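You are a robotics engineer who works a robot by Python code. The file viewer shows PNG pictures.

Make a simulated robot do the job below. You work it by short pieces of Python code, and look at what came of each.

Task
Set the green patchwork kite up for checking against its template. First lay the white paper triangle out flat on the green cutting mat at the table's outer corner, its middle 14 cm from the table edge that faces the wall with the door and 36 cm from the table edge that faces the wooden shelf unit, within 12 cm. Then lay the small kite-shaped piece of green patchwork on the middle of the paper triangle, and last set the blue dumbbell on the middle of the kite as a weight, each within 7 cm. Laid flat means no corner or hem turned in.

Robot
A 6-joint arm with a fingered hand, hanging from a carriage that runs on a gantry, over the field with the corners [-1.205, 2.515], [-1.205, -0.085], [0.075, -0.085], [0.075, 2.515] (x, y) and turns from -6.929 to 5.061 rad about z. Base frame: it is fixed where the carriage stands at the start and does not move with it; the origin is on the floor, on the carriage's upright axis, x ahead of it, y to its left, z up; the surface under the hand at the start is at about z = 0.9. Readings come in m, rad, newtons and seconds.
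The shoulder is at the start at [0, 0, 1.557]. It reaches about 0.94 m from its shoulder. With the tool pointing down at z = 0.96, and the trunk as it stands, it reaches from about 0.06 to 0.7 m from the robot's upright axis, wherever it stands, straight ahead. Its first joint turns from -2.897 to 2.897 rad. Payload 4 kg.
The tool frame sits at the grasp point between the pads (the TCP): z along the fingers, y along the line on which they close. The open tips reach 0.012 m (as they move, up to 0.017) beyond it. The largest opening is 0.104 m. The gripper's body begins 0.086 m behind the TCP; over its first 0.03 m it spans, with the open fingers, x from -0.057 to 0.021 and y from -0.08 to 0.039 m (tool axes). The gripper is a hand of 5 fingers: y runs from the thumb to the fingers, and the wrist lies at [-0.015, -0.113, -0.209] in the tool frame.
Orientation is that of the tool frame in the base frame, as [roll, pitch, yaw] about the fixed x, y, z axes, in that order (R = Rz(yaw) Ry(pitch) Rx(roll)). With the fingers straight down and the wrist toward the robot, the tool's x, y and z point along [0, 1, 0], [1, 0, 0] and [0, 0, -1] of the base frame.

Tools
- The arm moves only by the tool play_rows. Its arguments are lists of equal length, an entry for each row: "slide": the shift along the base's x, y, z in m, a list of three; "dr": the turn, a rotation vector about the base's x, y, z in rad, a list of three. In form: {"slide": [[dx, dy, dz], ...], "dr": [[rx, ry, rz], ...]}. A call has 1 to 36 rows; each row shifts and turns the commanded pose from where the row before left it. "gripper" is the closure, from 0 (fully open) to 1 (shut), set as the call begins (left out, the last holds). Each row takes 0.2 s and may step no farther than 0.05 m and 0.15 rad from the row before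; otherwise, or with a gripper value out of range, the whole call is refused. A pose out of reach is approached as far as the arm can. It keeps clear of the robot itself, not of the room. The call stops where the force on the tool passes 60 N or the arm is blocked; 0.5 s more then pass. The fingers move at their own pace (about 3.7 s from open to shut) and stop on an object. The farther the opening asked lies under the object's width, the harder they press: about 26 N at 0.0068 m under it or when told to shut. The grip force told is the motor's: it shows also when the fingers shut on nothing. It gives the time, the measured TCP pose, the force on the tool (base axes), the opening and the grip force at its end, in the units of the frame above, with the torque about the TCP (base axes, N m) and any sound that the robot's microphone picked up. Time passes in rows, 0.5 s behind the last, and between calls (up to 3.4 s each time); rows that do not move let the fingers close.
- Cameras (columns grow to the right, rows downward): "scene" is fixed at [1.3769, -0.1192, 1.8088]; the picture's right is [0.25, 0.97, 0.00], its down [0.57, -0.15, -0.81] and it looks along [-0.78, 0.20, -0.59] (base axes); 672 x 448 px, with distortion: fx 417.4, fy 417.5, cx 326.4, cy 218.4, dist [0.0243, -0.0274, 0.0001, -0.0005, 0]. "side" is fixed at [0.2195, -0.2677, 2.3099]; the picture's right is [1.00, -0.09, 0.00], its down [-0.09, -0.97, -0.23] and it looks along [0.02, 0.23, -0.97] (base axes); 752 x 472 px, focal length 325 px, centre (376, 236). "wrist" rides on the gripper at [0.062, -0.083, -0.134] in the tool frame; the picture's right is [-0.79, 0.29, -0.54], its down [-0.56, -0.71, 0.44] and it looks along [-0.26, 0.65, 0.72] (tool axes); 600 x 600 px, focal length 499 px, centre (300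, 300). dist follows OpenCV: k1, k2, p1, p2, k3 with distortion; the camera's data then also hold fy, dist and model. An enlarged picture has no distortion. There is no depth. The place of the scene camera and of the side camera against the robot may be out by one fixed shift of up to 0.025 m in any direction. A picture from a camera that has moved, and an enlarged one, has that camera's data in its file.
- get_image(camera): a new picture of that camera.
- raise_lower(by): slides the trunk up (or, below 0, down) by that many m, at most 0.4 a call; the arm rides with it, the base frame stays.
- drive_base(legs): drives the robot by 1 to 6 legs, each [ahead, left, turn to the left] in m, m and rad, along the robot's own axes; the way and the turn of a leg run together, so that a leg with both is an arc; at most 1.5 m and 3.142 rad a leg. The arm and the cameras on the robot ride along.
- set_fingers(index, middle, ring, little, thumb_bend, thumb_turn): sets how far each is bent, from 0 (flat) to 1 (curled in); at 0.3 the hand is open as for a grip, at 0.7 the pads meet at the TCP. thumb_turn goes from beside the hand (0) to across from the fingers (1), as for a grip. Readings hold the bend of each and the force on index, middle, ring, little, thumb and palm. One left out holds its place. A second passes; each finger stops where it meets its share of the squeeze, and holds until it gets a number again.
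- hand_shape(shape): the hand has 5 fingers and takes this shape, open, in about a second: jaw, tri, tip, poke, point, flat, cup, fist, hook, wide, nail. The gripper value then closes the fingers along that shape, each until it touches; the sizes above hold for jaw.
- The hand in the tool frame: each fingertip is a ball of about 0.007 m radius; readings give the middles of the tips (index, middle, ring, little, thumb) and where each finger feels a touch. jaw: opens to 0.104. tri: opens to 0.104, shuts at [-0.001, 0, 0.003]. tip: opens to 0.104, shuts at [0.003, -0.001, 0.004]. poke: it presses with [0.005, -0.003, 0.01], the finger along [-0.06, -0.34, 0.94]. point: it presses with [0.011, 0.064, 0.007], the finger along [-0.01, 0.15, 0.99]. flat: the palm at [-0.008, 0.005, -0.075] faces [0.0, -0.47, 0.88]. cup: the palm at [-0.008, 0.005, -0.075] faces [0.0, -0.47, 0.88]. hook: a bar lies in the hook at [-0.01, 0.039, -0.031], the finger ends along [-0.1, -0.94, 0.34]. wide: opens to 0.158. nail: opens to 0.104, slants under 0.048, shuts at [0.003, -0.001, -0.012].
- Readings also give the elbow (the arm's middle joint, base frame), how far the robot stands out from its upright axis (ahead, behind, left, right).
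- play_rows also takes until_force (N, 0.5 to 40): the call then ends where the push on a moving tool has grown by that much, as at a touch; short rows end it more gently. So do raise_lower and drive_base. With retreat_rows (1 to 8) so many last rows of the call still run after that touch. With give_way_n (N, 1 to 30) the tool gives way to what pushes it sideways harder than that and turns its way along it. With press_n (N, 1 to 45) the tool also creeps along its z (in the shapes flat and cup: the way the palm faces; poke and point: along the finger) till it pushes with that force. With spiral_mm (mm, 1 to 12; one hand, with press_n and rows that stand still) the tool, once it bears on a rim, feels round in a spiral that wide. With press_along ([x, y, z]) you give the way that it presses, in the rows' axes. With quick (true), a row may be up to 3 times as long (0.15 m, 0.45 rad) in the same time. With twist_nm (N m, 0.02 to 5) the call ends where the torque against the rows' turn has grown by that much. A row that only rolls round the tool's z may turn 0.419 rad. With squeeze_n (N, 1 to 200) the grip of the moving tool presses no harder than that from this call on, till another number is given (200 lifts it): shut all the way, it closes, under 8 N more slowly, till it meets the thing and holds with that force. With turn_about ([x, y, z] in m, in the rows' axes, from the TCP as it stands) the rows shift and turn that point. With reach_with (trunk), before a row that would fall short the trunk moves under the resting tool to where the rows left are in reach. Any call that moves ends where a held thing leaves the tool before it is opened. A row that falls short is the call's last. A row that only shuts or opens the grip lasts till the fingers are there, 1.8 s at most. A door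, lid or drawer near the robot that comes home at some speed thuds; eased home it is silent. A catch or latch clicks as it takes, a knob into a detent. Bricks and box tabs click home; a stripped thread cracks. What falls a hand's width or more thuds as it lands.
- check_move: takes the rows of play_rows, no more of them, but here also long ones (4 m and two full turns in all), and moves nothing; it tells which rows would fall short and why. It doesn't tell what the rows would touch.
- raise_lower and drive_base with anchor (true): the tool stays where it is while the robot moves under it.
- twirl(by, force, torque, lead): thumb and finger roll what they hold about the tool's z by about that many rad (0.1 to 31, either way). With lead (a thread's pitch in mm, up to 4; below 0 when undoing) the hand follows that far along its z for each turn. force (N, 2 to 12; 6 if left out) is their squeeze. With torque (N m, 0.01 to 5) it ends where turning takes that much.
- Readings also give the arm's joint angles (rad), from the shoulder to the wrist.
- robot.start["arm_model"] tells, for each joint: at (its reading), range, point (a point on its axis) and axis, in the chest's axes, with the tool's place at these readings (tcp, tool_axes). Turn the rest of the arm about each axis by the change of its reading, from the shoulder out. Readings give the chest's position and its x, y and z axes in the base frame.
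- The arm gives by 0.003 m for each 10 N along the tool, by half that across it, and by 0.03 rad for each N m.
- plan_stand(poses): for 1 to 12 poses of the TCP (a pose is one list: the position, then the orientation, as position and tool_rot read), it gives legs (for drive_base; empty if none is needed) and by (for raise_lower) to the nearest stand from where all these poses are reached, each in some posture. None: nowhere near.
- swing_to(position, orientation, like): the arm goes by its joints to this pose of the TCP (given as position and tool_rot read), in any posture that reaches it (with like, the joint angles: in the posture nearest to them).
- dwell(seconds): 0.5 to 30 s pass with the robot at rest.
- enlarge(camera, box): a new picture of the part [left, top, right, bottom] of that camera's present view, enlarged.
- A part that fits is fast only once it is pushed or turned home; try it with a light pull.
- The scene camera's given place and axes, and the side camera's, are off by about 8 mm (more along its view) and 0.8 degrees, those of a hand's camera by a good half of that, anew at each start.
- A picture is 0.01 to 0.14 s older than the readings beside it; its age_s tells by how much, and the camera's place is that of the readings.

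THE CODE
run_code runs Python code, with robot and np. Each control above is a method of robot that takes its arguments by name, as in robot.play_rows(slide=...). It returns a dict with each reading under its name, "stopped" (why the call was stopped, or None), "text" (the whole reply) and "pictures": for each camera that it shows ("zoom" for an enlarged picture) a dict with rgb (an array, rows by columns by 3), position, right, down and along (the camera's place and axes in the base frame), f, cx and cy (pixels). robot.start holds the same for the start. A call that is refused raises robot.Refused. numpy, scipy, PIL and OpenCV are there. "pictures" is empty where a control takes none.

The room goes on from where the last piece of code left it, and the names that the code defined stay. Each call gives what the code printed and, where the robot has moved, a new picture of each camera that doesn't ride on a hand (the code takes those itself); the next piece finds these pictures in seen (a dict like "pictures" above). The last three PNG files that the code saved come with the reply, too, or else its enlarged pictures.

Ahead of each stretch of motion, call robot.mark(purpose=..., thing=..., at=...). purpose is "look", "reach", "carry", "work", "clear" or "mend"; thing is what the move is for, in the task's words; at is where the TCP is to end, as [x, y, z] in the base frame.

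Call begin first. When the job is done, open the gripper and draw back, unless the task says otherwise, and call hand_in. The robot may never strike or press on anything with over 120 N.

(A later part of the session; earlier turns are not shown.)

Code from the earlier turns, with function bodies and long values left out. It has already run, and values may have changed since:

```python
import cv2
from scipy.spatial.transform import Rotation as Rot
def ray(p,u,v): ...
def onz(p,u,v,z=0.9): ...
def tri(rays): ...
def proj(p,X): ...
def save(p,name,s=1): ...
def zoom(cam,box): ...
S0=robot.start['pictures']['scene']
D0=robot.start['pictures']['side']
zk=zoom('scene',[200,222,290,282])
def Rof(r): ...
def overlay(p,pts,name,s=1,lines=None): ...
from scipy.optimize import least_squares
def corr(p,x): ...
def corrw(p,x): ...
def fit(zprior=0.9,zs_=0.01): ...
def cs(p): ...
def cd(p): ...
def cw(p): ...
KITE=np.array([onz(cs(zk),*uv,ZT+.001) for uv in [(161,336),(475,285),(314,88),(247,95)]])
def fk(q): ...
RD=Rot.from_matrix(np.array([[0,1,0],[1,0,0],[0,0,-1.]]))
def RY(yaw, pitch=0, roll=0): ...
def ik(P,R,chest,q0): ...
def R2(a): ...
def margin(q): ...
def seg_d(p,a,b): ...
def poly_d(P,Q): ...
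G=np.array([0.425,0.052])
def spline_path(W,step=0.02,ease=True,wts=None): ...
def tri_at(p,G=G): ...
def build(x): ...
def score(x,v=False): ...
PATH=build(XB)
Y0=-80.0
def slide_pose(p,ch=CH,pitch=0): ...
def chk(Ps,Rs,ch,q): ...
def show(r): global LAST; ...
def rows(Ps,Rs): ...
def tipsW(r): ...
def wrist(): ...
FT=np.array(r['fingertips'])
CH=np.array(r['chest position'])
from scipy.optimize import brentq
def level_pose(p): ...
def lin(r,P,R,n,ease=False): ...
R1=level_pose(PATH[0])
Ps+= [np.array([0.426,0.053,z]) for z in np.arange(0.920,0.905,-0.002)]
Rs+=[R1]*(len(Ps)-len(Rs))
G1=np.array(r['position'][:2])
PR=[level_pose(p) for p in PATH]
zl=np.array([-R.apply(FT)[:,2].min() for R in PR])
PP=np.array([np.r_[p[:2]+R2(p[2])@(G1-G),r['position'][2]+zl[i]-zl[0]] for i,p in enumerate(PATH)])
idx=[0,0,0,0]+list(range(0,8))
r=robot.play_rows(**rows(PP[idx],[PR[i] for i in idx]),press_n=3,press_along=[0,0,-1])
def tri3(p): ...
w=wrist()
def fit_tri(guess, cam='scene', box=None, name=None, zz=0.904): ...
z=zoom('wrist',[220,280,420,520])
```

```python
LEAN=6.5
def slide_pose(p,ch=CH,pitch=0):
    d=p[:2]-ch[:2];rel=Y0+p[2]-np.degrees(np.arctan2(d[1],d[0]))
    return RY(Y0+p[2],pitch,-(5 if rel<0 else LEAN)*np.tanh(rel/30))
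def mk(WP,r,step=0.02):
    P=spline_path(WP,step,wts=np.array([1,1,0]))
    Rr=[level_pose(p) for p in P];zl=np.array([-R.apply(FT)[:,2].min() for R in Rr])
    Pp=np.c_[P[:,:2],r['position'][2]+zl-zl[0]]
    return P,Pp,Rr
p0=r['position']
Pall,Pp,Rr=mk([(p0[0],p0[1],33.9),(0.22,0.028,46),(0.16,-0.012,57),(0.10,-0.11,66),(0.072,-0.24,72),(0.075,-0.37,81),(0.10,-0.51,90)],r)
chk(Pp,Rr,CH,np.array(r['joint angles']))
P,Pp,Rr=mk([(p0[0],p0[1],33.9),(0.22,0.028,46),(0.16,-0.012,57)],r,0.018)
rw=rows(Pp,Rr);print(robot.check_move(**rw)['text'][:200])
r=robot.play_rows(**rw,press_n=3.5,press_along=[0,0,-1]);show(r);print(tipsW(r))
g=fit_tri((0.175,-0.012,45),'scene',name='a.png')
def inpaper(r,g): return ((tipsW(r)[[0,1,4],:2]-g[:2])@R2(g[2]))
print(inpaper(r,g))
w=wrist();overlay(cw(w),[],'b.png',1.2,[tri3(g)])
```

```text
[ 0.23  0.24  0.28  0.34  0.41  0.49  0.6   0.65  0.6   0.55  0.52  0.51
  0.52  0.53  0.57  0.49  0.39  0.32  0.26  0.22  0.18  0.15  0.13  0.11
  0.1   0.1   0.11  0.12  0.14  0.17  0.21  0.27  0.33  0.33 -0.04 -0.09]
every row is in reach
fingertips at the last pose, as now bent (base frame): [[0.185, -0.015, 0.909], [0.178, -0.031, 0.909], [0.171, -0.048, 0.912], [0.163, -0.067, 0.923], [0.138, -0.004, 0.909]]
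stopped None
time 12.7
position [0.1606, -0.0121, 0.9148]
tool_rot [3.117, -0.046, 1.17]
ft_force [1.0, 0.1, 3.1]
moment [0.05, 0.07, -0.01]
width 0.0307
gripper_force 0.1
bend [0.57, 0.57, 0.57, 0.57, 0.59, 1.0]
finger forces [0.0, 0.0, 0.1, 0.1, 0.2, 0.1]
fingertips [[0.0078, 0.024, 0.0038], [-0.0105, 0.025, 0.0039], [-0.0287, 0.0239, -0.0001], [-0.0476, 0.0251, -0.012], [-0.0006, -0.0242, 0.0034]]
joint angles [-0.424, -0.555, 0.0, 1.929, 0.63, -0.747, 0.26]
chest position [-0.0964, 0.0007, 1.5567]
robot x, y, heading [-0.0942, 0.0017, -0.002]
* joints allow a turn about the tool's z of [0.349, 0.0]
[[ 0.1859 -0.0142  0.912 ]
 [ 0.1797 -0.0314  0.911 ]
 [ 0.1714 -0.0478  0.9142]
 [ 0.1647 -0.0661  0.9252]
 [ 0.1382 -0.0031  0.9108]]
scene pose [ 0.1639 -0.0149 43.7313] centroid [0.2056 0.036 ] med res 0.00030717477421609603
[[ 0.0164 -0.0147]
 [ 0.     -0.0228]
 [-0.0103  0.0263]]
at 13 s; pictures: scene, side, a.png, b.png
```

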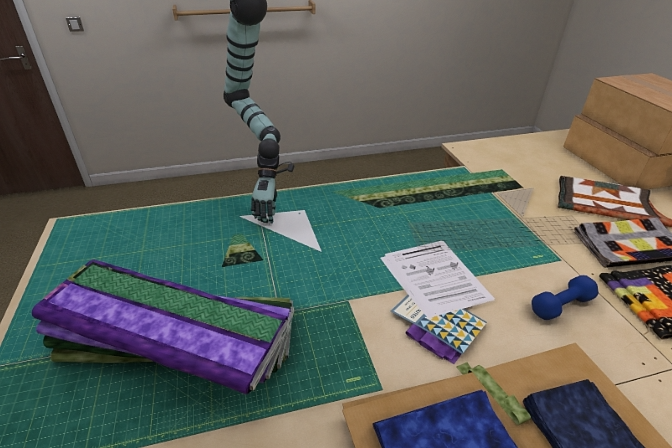

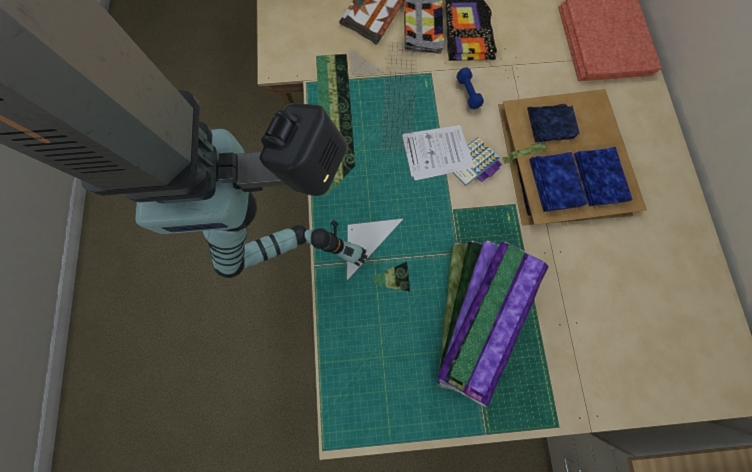

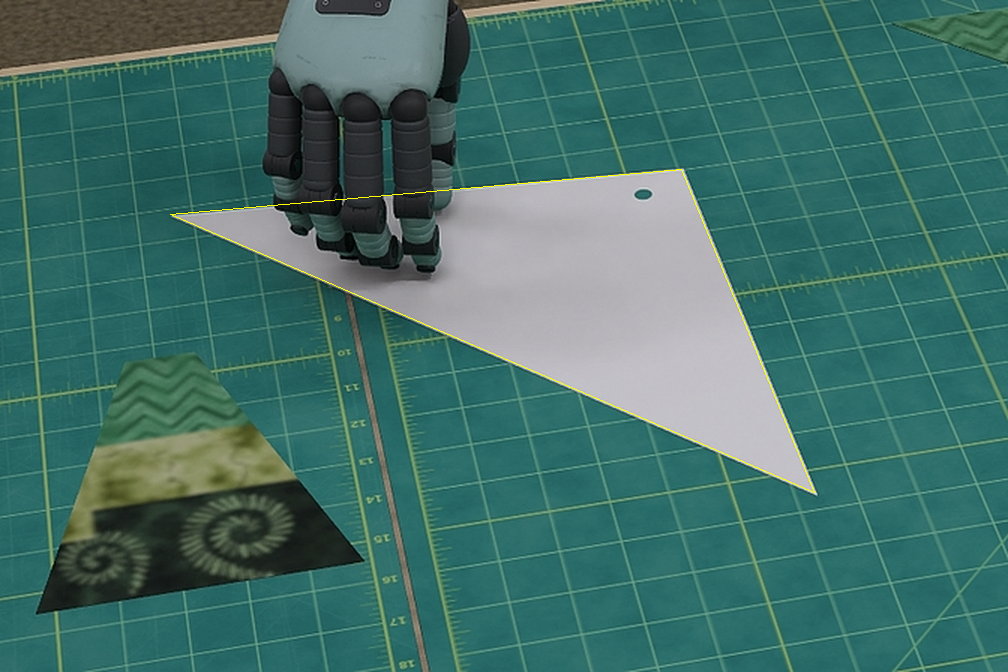

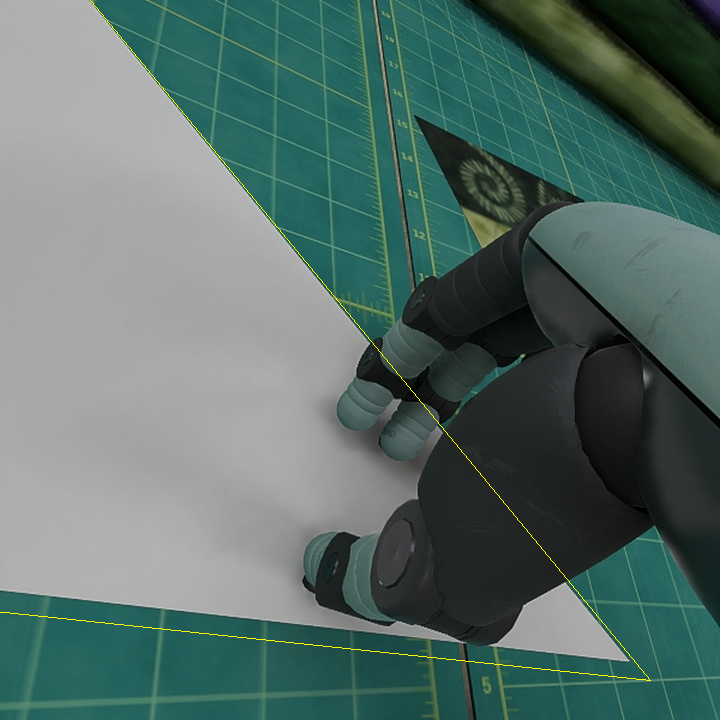

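```python
p0=r['position'];LEAN=10
def ev(WP,lag=14.5):
    P,Pp,Rr=mk(WP,r,0.022)
    chk(Pp,Rr,CH,np.array(r['joint angles']))
    off=(g[:2]-np.array(p0[:2]))@R2(g[2])
    T=[tri_at(np.r_[p[:2]+R2(p[2]-lag)@off,p[2]-lag]) for p in P]
    print('kite',np.round([poly_d(t,KITE[:,:2]) for t in T],3));print('minx',np.round([t[:,0].min() for t in T],3));print(T[-1],T[-1].mean(0))
    return P,Pp,Rr
P,Pp,Rr=ev([(p0[0],p0[1],57),(0.098,-0.10,68),(0.06,-0.22,74),(0.055,-0.35,81),(0.095,-0.495,90)])
print(P)
```

```text
[0.6  0.58 0.55 0.52 0.51 0.51 0.52 0.51 0.37 0.27 0.21 0.16 0.13 0.1
 0.08 0.06 0.06 0.06 0.08 0.1  0.12 0.16 0.2  0.25 0.32 0.38 0.41]
kite [0.075 0.073 0.071 0.068 0.066 0.065 0.064 0.061 0.058 0.054 0.049 0.044
 0.038 0.033 0.028 0.024 0.019 0.017 0.019 0.021 0.033 0.048 0.064 0.08
 0.097 0.108 0.114]
minx [ 0.108  0.105  0.099  0.091  0.078  0.062  0.048  0.035  0.025  0.016
  0.009  0.002 -0.003 -0.008 -0.013 -0.016 -0.019 -0.021 -0.021 -0.02
 -0.018 -0.015 -0.011 -0.007 -0.002  0.002  0.004]
[[ 0.1124 -0.6186]
 [ 0.0035 -0.4035]
 [ 0.2079 -0.269 ]] [ 0.1079 -0.4304]
[[ 0.1606 -0.0121 57.    ]
 [ 0.1561 -0.0176 57.8158]
 [ 0.1466 -0.0294 59.535 ]
 [ 0.1334 -0.0463 61.9244]
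 [ 0.1207 -0.0636 64.1731]
 [ 0.1089 -0.0813 66.2116]
 [ 0.0982 -0.0997 67.9707]
 [ 0.0889 -0.1188 69.4044]
 [ 0.0809 -0.1385 70.5662]
 [ 0.0741 -0.1588 71.5356]
 [ 0.0684 -0.1796 72.3922]
 [ 0.0636 -0.2007 73.2154]
 [ 0.0597 -0.222  74.0849]
 [ 0.0565 -0.2434 75.0588]
 [ 0.0541 -0.2648 76.1303]
 [ 0.0527 -0.2863 77.2801]
 [ 0.0523 -0.3077 78.4892]
 [ 0.0531 -0.329  79.7384]
 [ 0.055  -0.3501 81.0087]
 [ 0.0582 -0.3711 82.2839]
 [ 0.0626 -0.3919 83.5609]
 [ 0.0679 -0.4126 84.8394]
 [ 0.074  -0.4331 86.1189]
 [ 0.0806 -0.4536 87.3993]
 [ 0.0876 -0.474  88.6803]
 [ 0.0926 -0.4883 89.5772]
 [ 0.095  -0.495  90.    ]]
at 13 s; pictures: none, as the robot has not moved
```

```python
LEAN=10.5
P,Pp,Rr=mk([(p0[0],p0[1],57),(0.097,-0.10,68),(0.057,-0.22,73.5),(0.052,-0.35,80.5),(0.095,-0.495,90)],r,0.019)
rw=rows(Pp,Rr);t=robot.check_move(**rw)['text'];print(len(P),t[:200])
assert t.startswith('every row')
r=robot.play_rows(**rw,press_n=3.5,press_along=[0,0,-1]);show(r);print(tipsW(r))
g=fit_tri((0.1,-0.49,77),'scene',name='a.png')
g2=fit_tri((0.1,-0.49,77),'side',name='b.png')
print(inpaper(r,g),tri_at(g))
w=wrist();overlay(cw(w),[],'c.png',1.2,[tri3(g)])
```

```text
31 every row is in reach
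fingertips at the last pose, as now bent (base frame): [[0.116, -0.485, 0.908], [0.119, -0.502, 0.912], [0.122, -0.519, 0.919], [0.125, -0.536, 0.934], [0.071, -0.502, 0.909]]
stopped None
time 19.2
position [0.0946, -0.4968, 0.9164]
tool_rot [3.103, 0.184, 1.735]
ft_force [-0.3, 2.1, 5.1]
moment [-0.01, 0.11, -0.02]
width 0.0307
gripper_force 0.0
bend [0.57, 0.57, 0.57, 0.57, 0.59, 1.0]
finger forces [0.1, 0.1, 0.1, 0.0, 4.4, 0.0]
fingertips [[0.0078, 0.024, 0.0038], [-0.0105, 0.025, 0.0039], [-0.0287, 0.0239, -0.0001], [-0.0476, 0.0251, -0.012], [0.0002, -0.0244, 0.0036]]
joint angles [1.574, 0.639, 0.0, 0.48, -1.058, -0.733, -0.916]
chest position [-0.0965, 0.0007, 1.5567]
robot x, y, heading [-0.0942, 0.0017, -0.002]
* touch [None, None, None, None, [0.0026, -0.0283, 0.0123]]
* joints allow a turn about the tool's z of [3.142, 0.0]
[[ 0.1172 -0.4858  0.9122]
 [ 0.1212 -0.5034  0.9154]
 [ 0.1227 -0.5205  0.9227]
 [ 0.1261 -0.5366  0.9378]
 [ 0.0708 -0.5014  0.9119]]
scene pose [-0.0577 -0.3694 59.7798] centroid [-0.0317 -0.3089] med res 0.0015785239857282816
side pose [-0.0473 -0.3584 60.2214] centroid [-0.0218 -0.2977] med res 0.0009211244148671952
[[-0.0125 -0.2098]
 [-0.0257 -0.222 ]
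 [-0.0493 -0.1775]] [[-0.0784 -0.4913]
 [-0.1249 -0.2548]
 [ 0.1082 -0.1807]]
at 19 s; pictures: scene, side, a.png, b.png, c.png
```

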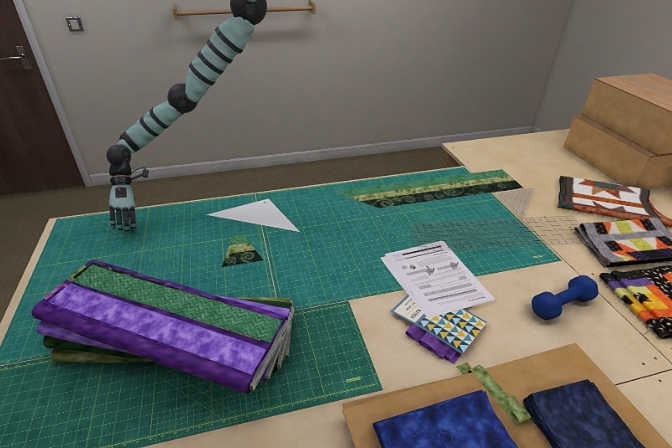

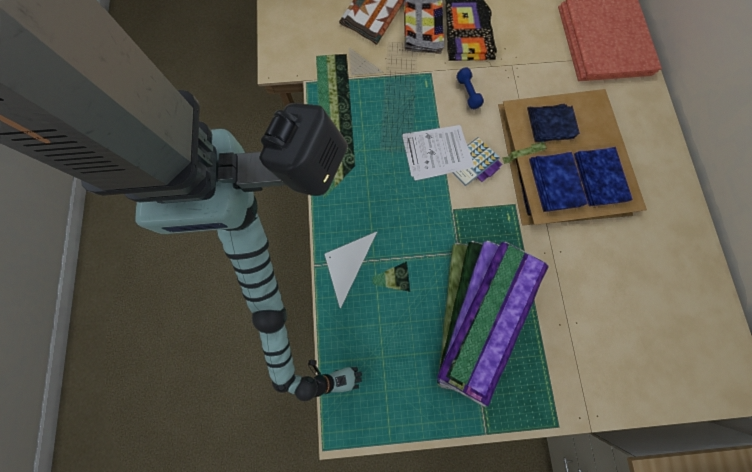

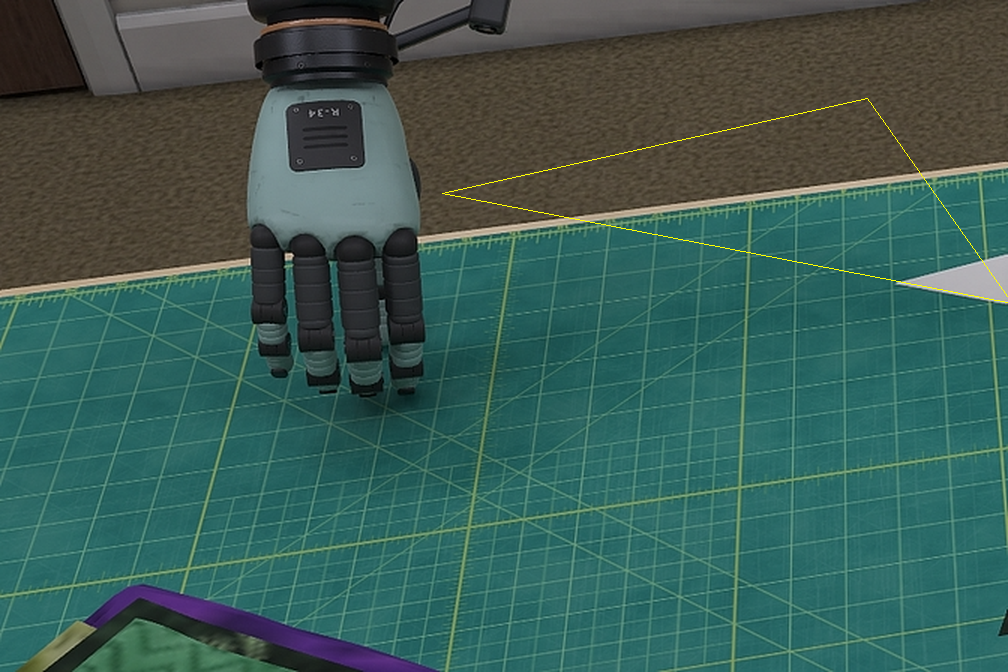

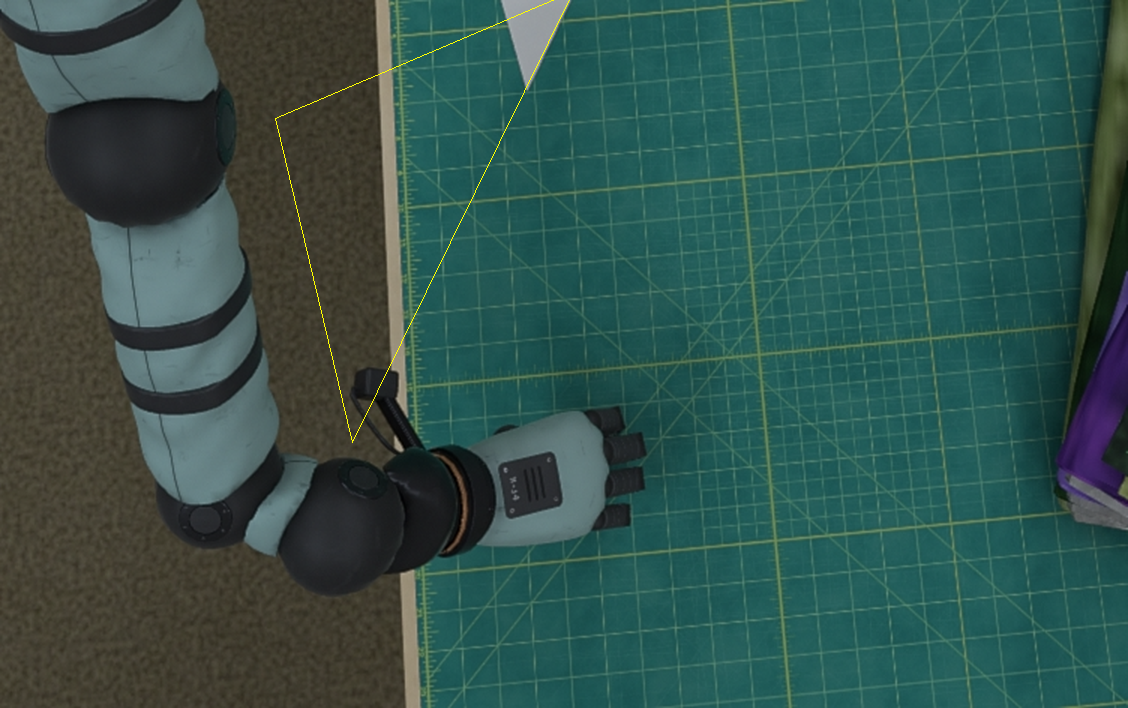

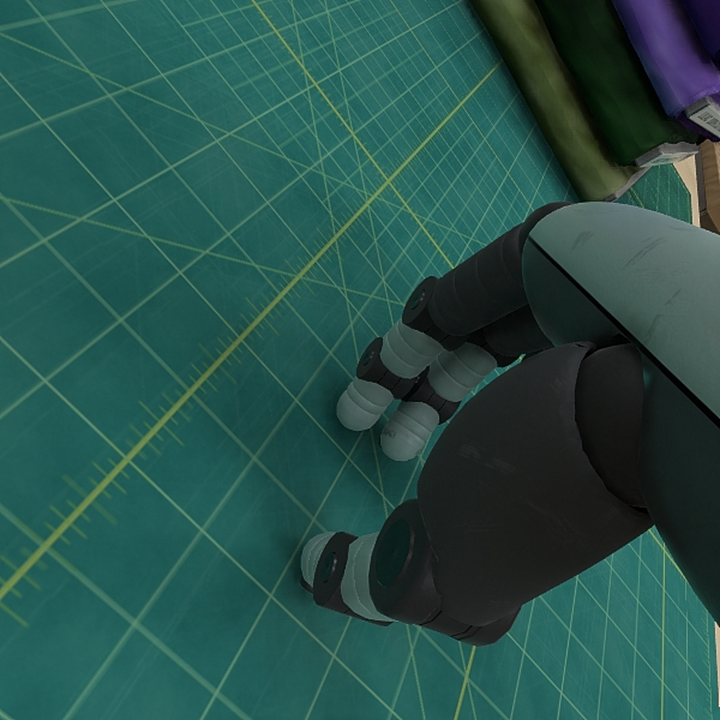

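```python
g=fit_tri((0.11,-0.09,60),'scene',name='a.png')
g2=fit_tri((0.11,-0.09,60),'side',name='b.png');print(tri_at(g))
print('thumb touch',Rof(r).apply(r['touch'][4])+r['position'])
z=zoom('scene',[95,200,155,240]);save(z,'c.png',1.5)
```

```text
scene pose [ 0.0914 -0.1202 60.8019] centroid [ 0.1163 -0.0592] med res 0.0003793678879467088
side pose [ 0.0945 -0.1179 60.7797] centroid [ 0.1195 -0.0569] med res 0.00036388621367427294
[[ 0.0729 -0.2425]
 [ 0.0222 -0.0067]
 [ 0.2539  0.0715]]
thumb touch [ 0.0672 -0.5012  0.9028]
at 19 s; pictures: a.png, b.png, c.png
```

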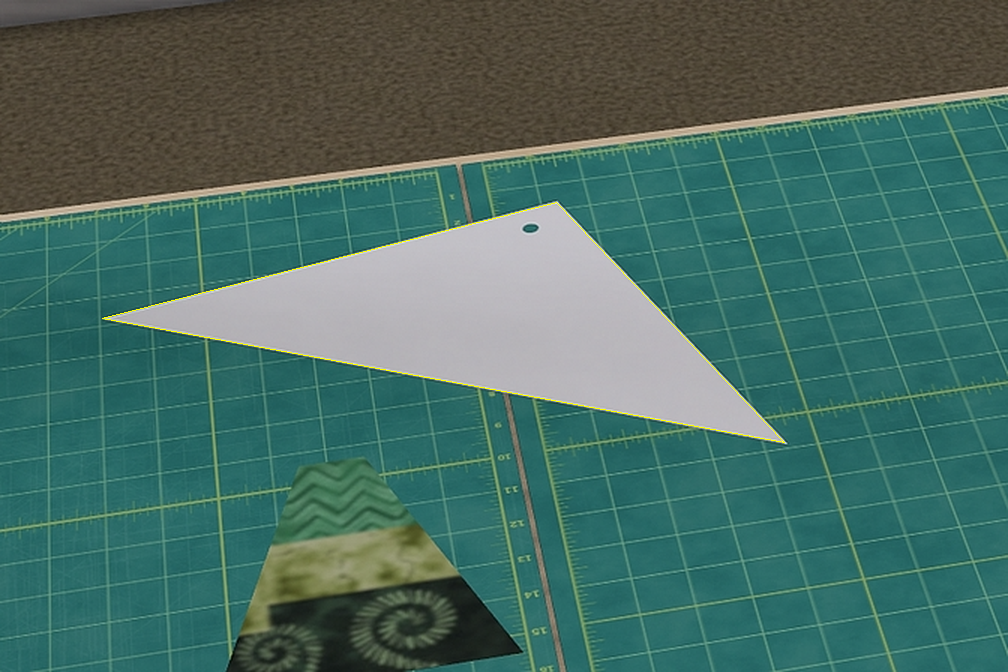

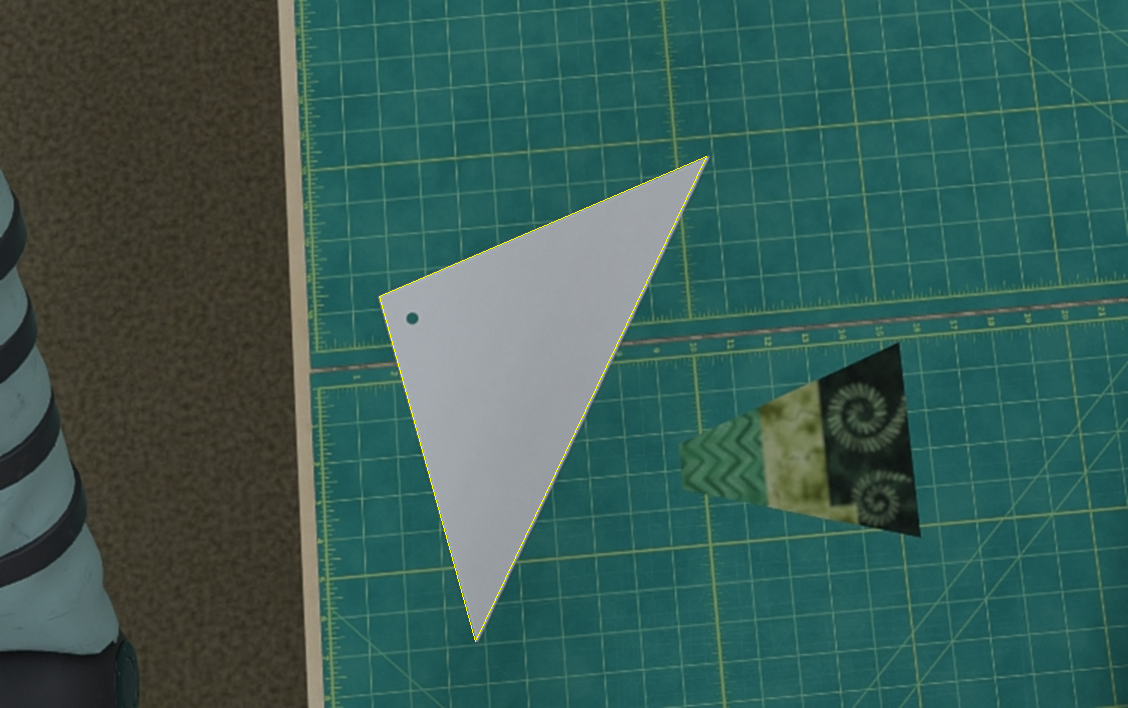

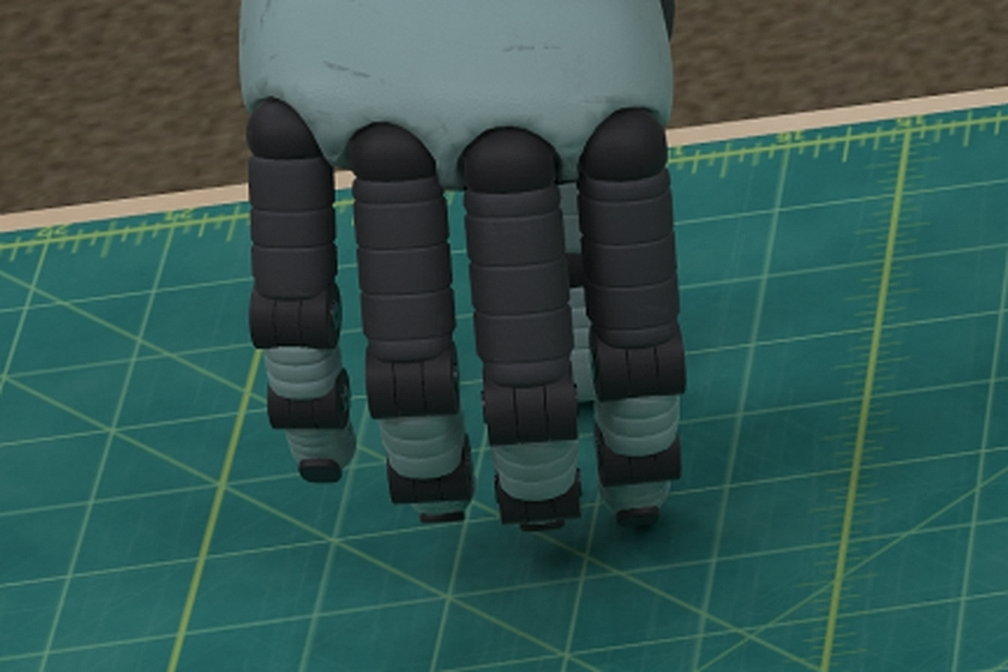

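```python
def eul(r):
    # yaw,pitch,roll in my RY convention
    return (Rof(r)*RD.inv()).as_euler('ZYX',degrees=True)
def go(r,WP,step=0.035,w=0.004,do=True,**kw):
    W=[np.r_[r['position'],eul(r)]]+[np.array(x,float) for x in WP]
    A=spline_path(W,step,wts=np.array([1,1,1,w,w,w]))
    Rs=[RY(*a[3:]) for a in A];rw=rows(A[:,:3],Rs)
    t=robot.check_move(**rw)['text'];print(len(A)-1,'rows; zmin',A[:,2].min().round(4),t[:300])
    if not do: 
        print(A);chk(A[:,:3],Rs,r['chest position'],np.array(r['joint angles']));return r
    assert t.startswith('every row')
    r=robot.play_rows(**rw,**kw);show(r);return r
print(eul(r))
robot.mark(purpose='mend',thing='white paper triangle',at=[0.096,-0.09,0.916])
r=go(r,[(0.095,-0.485,0.94,7,-2,-9),(0.095,-0.42,0.955,-3,-1,-6),(0.096,-0.28,0.958,-20,0,-3),(0.096,-0.14,0.953,-33,0,0),(0.096,-0.097,0.938,-35,0,0),(0.096,-0.09,0.921,-35,0,0)])
print(tipsW(r),inpaper(r,g))
w=wrist();overlay(cw(w),[],'c.png',1.2,[tri3(g)])
```

```text
[  9.8129  -2.1739 -10.5501]
16 rows; zmin 0.9164 every row is in reach
fingertips at the last pose, as now bent (base frame): [[0.12, -0.096, 0.916], [0.109, -0.111, 0.916], [0.099, -0.126, 0.92], [0.088, -0.143, 0.932], [0.076, -0.076, 0.916]]
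stopped None
time 23.5
position [0.0937, -0.0903, 0.9191]
tool_rot [3.133, 0.002, 0.962]
ft_force [-0.2, -0.4, 0.5]
moment [0.01, -0.02, -0.01]
width 0.0308
gripper_force 0.0
bend [0.57, 0.57, 0.57, 0.57, 0.59, 1.0]
finger forces [0.0, 0.0, 0.1, 0.1, 0.0, 0.0]
fingertips [[0.0078, 0.024, 0.0038], [-0.0105, 0.025, 0.0039], [-0.0287, 0.0239, -0.0001], [-0.0476, 0.0251, -0.012], [-0.0003, -0.0254, 0.0031]]
joint angles [0.024, -0.688, 0.0, 2.004, 0.454, -0.696, 0.18]
chest position [-0.0965, 0.0005, 1.5567]
robot x, y, heading [-0.0942, 0.0017, -0.002]
* joints allow a turn about the tool's z of [0.0, 0.0]
[[ 0.1179 -0.0977  0.9155]
 [ 0.1082 -0.1132  0.9154]
 [ 0.0969 -0.1275  0.9195]
 [ 0.087  -0.1436  0.9314]
 [ 0.0727 -0.076   0.9158]] [[ 0.0326 -0.0121]
 [ 0.0143 -0.0113]
 [ 0.0294  0.0379]]
at 23 s; pictures: scene, side, c.png
```

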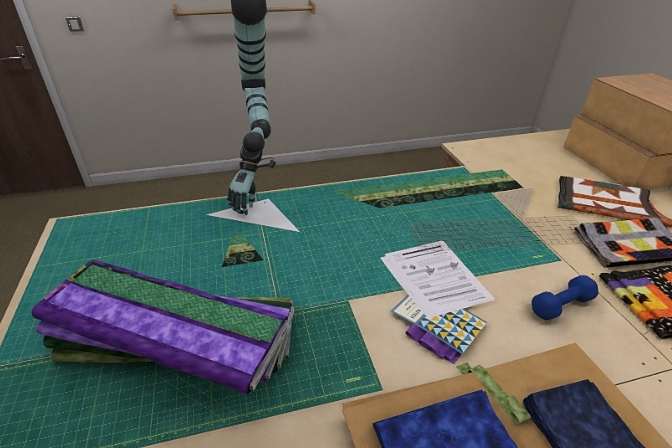

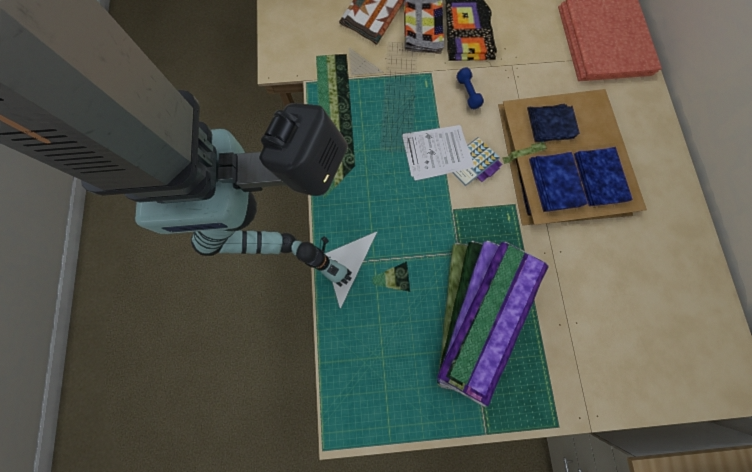

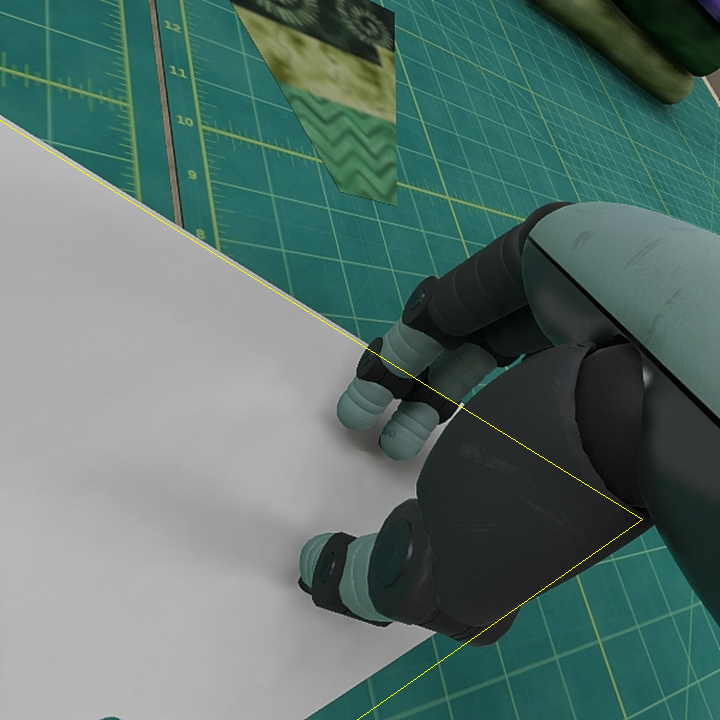

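```python
def slide(r,WP,step=0.015,still=0,n=4):
    e=eul(r);W=[np.r_[r['position'][:2],e[0]]]+list(WP)
    A=spline_path(W,step,wts=np.array([1,1,0]));A=np.r_[np.repeat(A[:1],still,0),A]
    Ps=np.c_[A[:,:2],[r['position'][2]]*len(A)];Rs=[RY(a[2],e[1],e[2]) for a in A]
    rw=rows(Ps,Rs);t=robot.check_move(**rw)['text'];print(len(A)-1,t[:200]);chk(Ps,Rs,r['chest position'],np.array(r['joint angles']))
    assert t.startswith('every row')
    r=robot.play_rows(**rw,press_n=n,press_along=[0,0,-1]);show(r);return r
robot.mark(purpose='carry',thing='white paper triangle',at=[0.10,-0.468,0.915])
r=slide(r,[(0.078,-0.16,-27),(0.068,-0.24,-21.5)],still=5)
g=fit_tri((0.07,-0.27,73),'scene',name='a.png');print(inpaper(r,g),tri_at(g))
```

```text
18 every row is in reach
fingertips at the last pose, as now bent (base frame): [[0.095, -0.24, 0.916], [0.088, -0.257, 0.916], [0.082, -0.274, 0.92], [0.075, -0.293, 0.932], [0.047, -0.23, 0.915]]
[0.47 0.47 0.47 0.47 0.47 0.47 0.47 0.47 0.49 0.52 0.56 0.59 0.5  0.43
 0.38 0.33 0.29 0.27 0.26]
stopped None
time 27.6
position [0.0674, -0.2401, 0.9146]
tool_rot [3.137, 0.002, 1.193]
ft_force [-0.6, 1.0, 3.1]
moment [0.04, 0.01, -0.02]
width 0.0334
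gripper_force 0.0
bend [0.57, 0.57, 0.57, 0.57, 0.57, 1.0]
finger forces [0.0, 0.1, 0.0, 0.0, 0.6, 0.0]
fingertips [[0.0078, 0.024, 0.0038], [-0.0105, 0.025, 0.0039], [-0.0287, 0.0239, -0.0001], [-0.0476, 0.0251, -0.012], [-0.0017, -0.0258, 0.0029]]
joint angles [1.669, -0.274, 0.0, 1.758, -1.18, -0.894, -0.14]
chest position [-0.0964, 0.0007, 1.5567]
robot x, y, heading [-0.0942, 0.0017, -0.002]
* touch [None, None, None, None, [0.0035, -0.0277, 0.0121]]
* joints allow a turn about the tool's z of [1.396, -0.175]
scene pose [ 0.0816 -0.2542 94.8119] centroid [ 0.0682 -0.1897] med res 0.0004653537499426261
[[ 0.0115 -0.012 ]
 [-0.0053 -0.0047]
 [ 0.0252  0.0369]] [[ 0.1347 -0.3659]
 [-0.0392 -0.1988]
 [ 0.1092 -0.0044]]
at 28 s; pictures: scene, side, a.png
```

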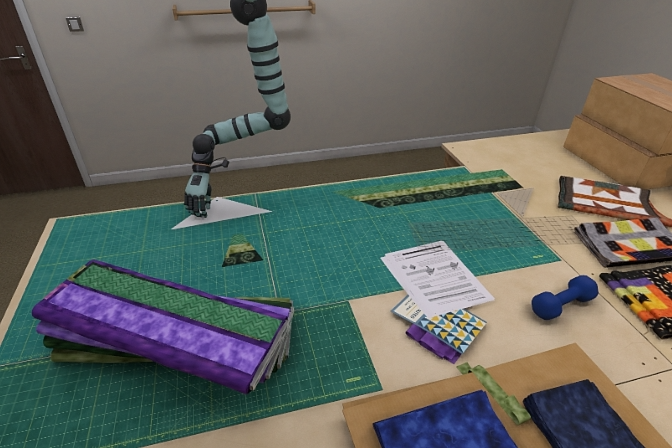

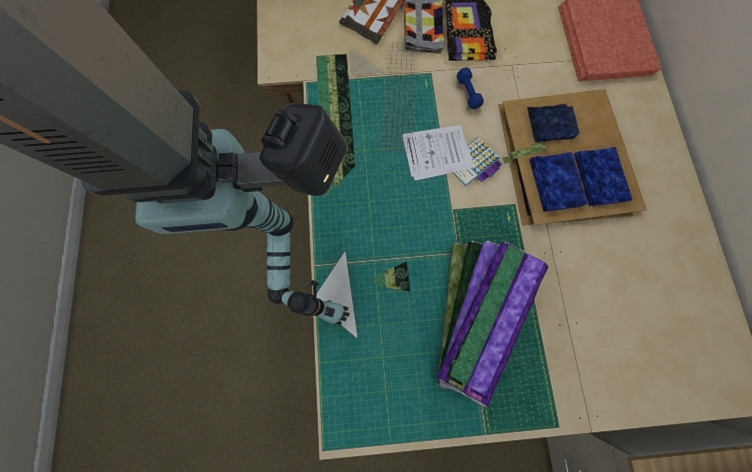

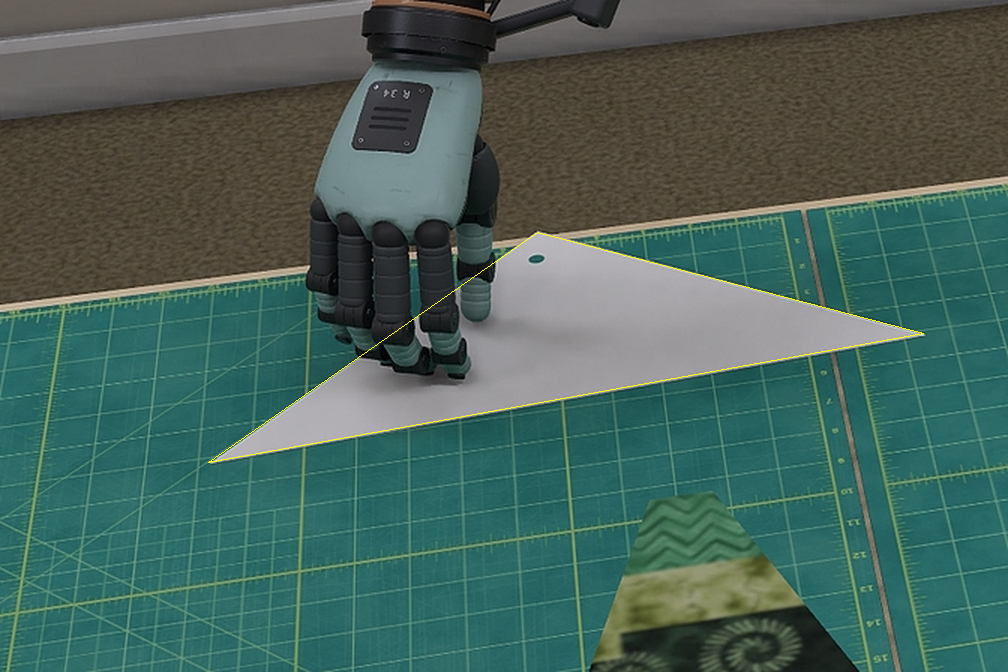

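```python
z=zoom('scene',[180,195,222,223]);save(z,'a.png',1.5)
z=zoom('wrist',[220,280,420,520]);save(z,'b.png',1.5)
x=robot.get_image(camera='wrist');print(x.keys());print(x['text'][:500])
```

```text
dict_keys(['stopped', 'text', 'taken', 'pictures'])
taken
at 28 s; pictures: a.png, b.png
```

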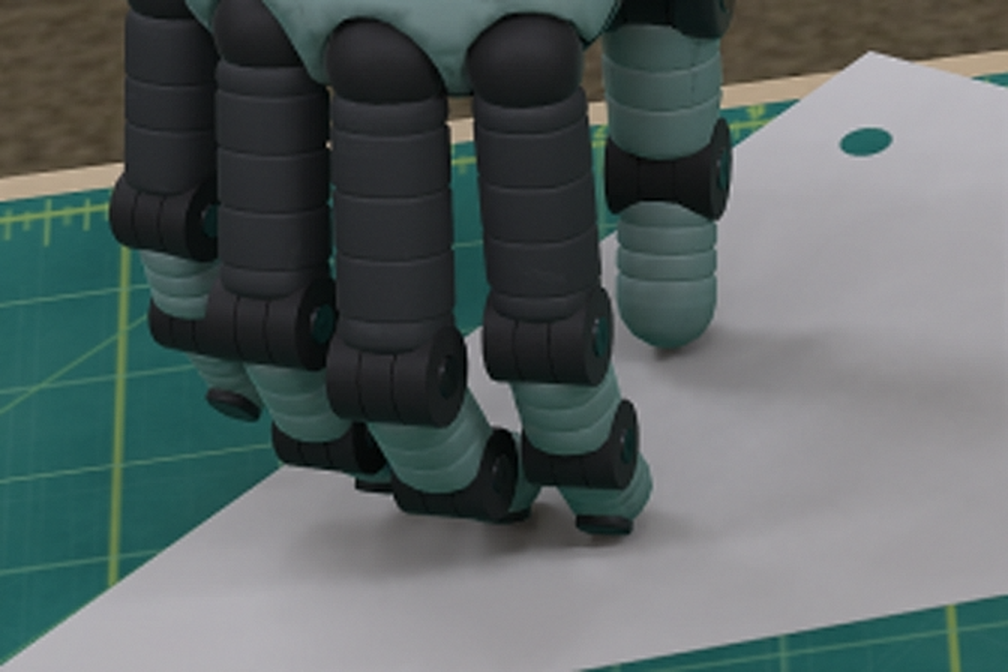

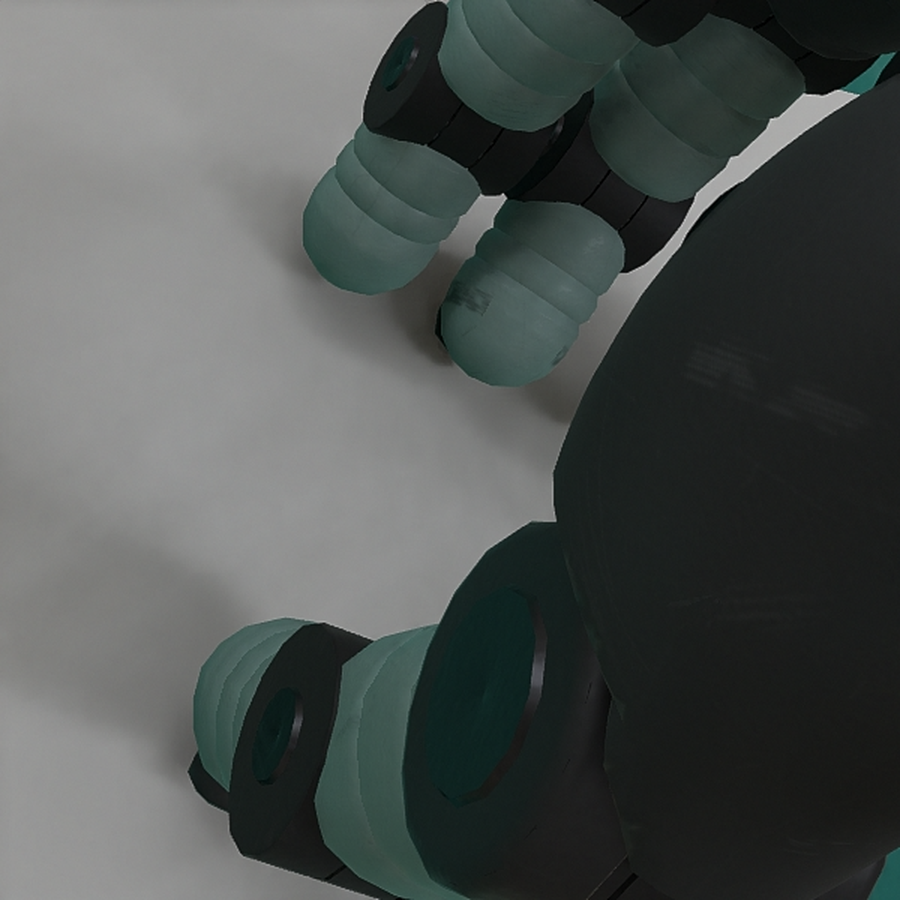

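```python
def slide(r,WP,step=0.015,still=0,n=4,dp=0):
    e=eul(r);W=[np.r_[r['position'][:2],e[0]]]+list(WP)
    A=spline_path(W,step,wts=np.array([1,1,0]));A=np.r_[np.repeat(A[:1],still,0),A]
    Ps=np.c_[A[:,:2],[r['position'][2]]*len(A)];Rs=[RY(a[2],e[1]+dp*min(1,i/2),e[2]) for i,a in enumerate(A)]
    rw=rows(Ps,Rs);t=robot.check_move(**rw)['text'];print(len(A)-1,t[:30])
    assert t.startswith('every row')
    r=robot.play_rows(**rw,press_n=n,press_along=[0,0,-1]);show(r);return r
b=inpaper(r,g)
r=slide(r,[(0.087,-0.34,-24)],dp=1.7)
g=fit_tri((0.1,-0.354,94),'scene',name='a.png');a=inpaper(r,g);print(a,tri_at(g))
if np.linalg.norm(a-b,axis=1).max()<0.012 and abs(g[2]-92)<8:
    off=np.array(r['position'][:2])-tri_at(g).mean(0)
    d=90-g[2];tg=np.array([0.108,-0.431])+R2(d)@off
    r=slide(r,[(*tg,eul(r)[0]+d)])
    g=fit_tri((0.115,-0.495,90),'scene',name='a.png');print(inpaper(r,g),tri_at(g))
```

```text
9 every row is in reach
fingerti
stopped None
time 29.9
position [0.0874, -0.3391, 0.9139]
tool_rot [-3.122, -0.001, 1.162]
ft_force [1.2, 1.9, 5.4]
moment [0.01, -0.14, 0.02]
width 0.0325
gripper_force 0.0
bend [0.56, 0.57, 0.57, 0.57, 0.58, 1.0]
finger forces [0.4, 0.1, 0.0, 0.0, 0.0, 0.0]
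fingertips [[0.0076, 0.0246, 0.0043], [-0.0105, 0.025, 0.0039], [-0.0287, 0.0239, -0.0001], [-0.0476, 0.0251, -0.012], [-0.0005, -0.0243, 0.0034]]
joint angles [1.545, -0.016, 0.0, 1.525, -1.066, -0.916, -0.087]
chest position [-0.0964, 0.0007, 1.5567]
robot x, y, heading [-0.0942, 0.0017, -0.002]
* touch [[0.0123, 0.0261, 0.0119], None, None, None, None]
* joints allow a turn about the tool's z of [1.571, -0.349]
scene pose [ 0.1012 -0.3536 84.4242] centroid [ 0.0996 -0.2877] med res 0.00045741858481269086
[[ 0.0128 -0.0105]
 [-0.0045 -0.0054]
 [ 0.0201  0.0385]] [[ 0.1332 -0.473 ]
 [-0.0077 -0.2774]
 [ 0.1733 -0.1128]]
12 every row is in reach
fingerti
stopped None
time 32.8
position [0.0991, -0.4848, 0.915]
tool_rot [-3.118, -0.002, 1.249]
ft_force [0.4, 2.2, 4.5]
moment [0.03, -0.15, 0.06]
width 0.032
gripper_force 0.0
bend [0.57, 0.57, 0.57, 0.57, 0.58, 1.0]
finger forces [0.4, 0.0, 0.0, 0.0, 0.0, 0.1]
fingertips [[0.0081, 0.0237, 0.0043], [-0.0105, 0.025, 0.0039], [-0.0287, 0.0239, -0.0001], [-0.0476, 0.0251, -0.012], [-0.0005, -0.0243, 0.0034]]
joint angles [1.517, 0.44, 0.0, 0.888, -0.935, -0.831, -0.335]
chest position [-0.0964, 0.0006, 1.5567]
robot x, y, heading [-0.0942, 0.0017, -0.002]
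* touch [[0.0122, 0.0245, 0.0118], None, None, None, None]
* joints allow a turn about the tool's z of [2.269, -0.349]
scene pose [ 0.1135 -0.4956 83.369 ] centroid [ 0.1131 -0.4298] med res 0.00043627471727897065
[[ 0.0122 -0.0092]
 [-0.0062 -0.0067]
 [ 0.0136  0.0395]] [[ 0.1433 -0.6156]
 [ 0.006  -0.4174]
 [ 0.19   -0.2563]]
at 33 s; pictures: scene, side, a.png
```

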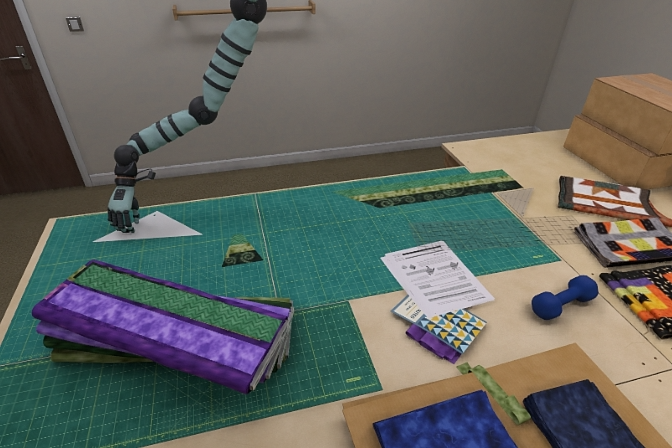

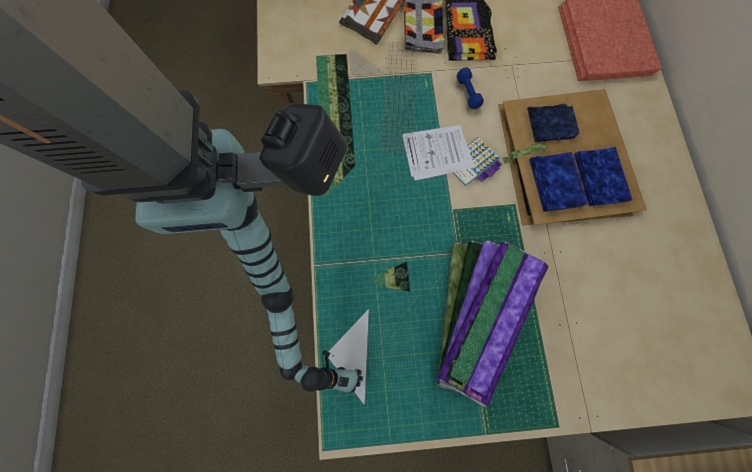

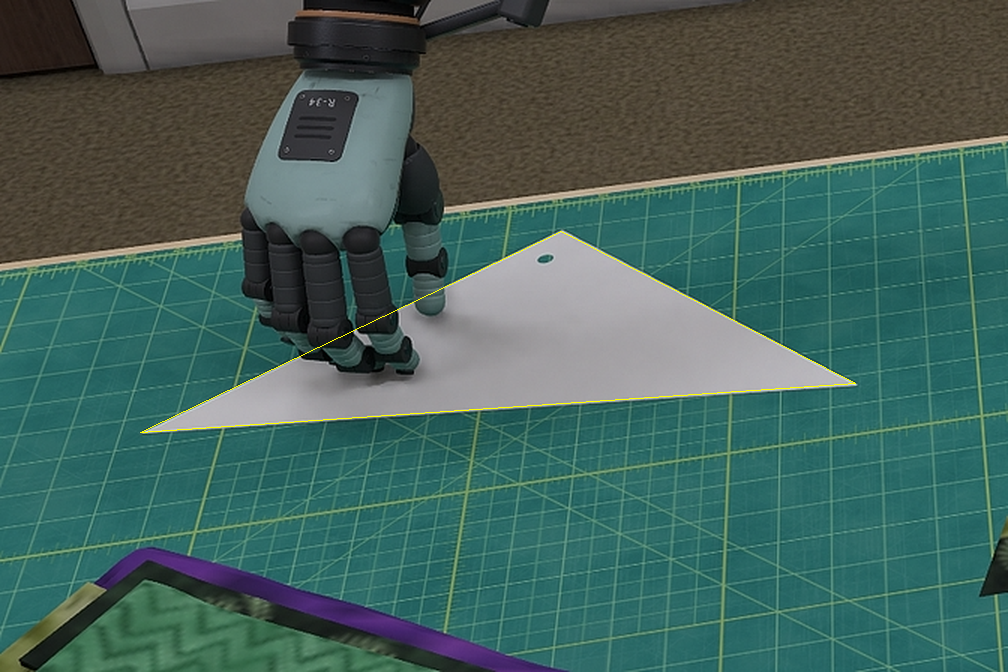

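```python
KITE=np.array([onz(cs(zk),*uv,0.904) for uv in [(161,336),(475,285),(314,88),(247,95)]]);print(KITE)
robot.mark(purpose='clear',thing='white paper triangle',at=[0.10,-0.483,0.935])
r=robot.play_rows(slide=[[0,0,0.007],[0.001,0.002,0.013]],dr=[[0,0,0]]*2)
robot.mark(purpose='reach',thing='kite-shaped piece of green patchwork',at=[0.26,-0.138,0.915])
r=go(r,[(0.125,-0.43,0.962,-15,1,0),(0.19,-0.29,0.972,-6,0.8,0),(0.248,-0.163,0.955,1,0.6,0),(0.26,-0.138,0.924,2,0.6,0)],gripper=0.52)
print(tipsW(r),eul(r))
gP=fit_tri(g,'scene')
T=tipsW(r);Tg=T.copy();Tg[:,2]=0.904
w=wrist();overlay(cw(w),np.r_[T,Tg],'a.png',1.5,[np.r_[KITE,KITE[:1]]])
z=zoom('scene',[195,210,291,274]);overlay(cs(z),np.r_[T,Tg],'b.png',1.5,[np.r_[KITE,KITE[:1]]])
```

```text
[[ 0.3731 -0.2003  0.904 ]
 [ 0.3727 -0.0682  0.904 ]
 [ 0.2191 -0.1237  0.904 ]
 [ 0.217  -0.1542  0.904 ]]
14 rows; zmin 0.924 every row is in reach
fingertips at the last pose, as now bent (base frame): [[0.284, -0.13, 0.92], [0.284, -0.148, 0.92], [0.285, -0.166, 0.924], [0.287, -0.186, 0.936], [0.236, -0.14, 0.921]]
stopped None
time 36.7
position [0.2596, -0.1387, 0.9246]
tool_rot [-3.134, 0.001, 1.605]
ft_force [0.1, -0.6, -0.3]
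moment [-0.01, 0.01, 0.02]
width 0.0487
gripper_force 0.1
bend [0.51, 0.51, 0.51, 0.51, 0.51, 1.0]
finger forces [0.1, 0.0, 0.0, 0.1, 0.1, 0.0]
fingertips [[0.0078, 0.032, 0.0041], [-0.0105, 0.0321, 0.004], [-0.0292, 0.0317, -0.0005], [-0.0501, 0.0323, -0.0123], [0.0002, -0.0331, 0.0022]]
joint angles [0.761, -0.14, 0.0, 1.688, -0.773, -0.916, -0.026]
chest position [-0.0965, 0.0006, 1.5567]
robot x, y, heading [-0.0942, 0.0017, -0.002]
* joints allow a turn about the tool's z of [1.396, -0.524]
[[ 0.2913 -0.1298  0.9202]
 [ 0.292  -0.1481  0.9204]
 [ 0.2923 -0.1668  0.9249]
 [ 0.2937 -0.1877  0.9367]
 [ 0.2265 -0.1396  0.9227]] [ 1.9593  0.435  -0.0573]
scene pose [ 0.1136 -0.4953 83.4156] centroid [ 0.1132 -0.4294] med res 0.0004519286525973915
at 37 s; pictures: scene, side, a.png, b.png
```

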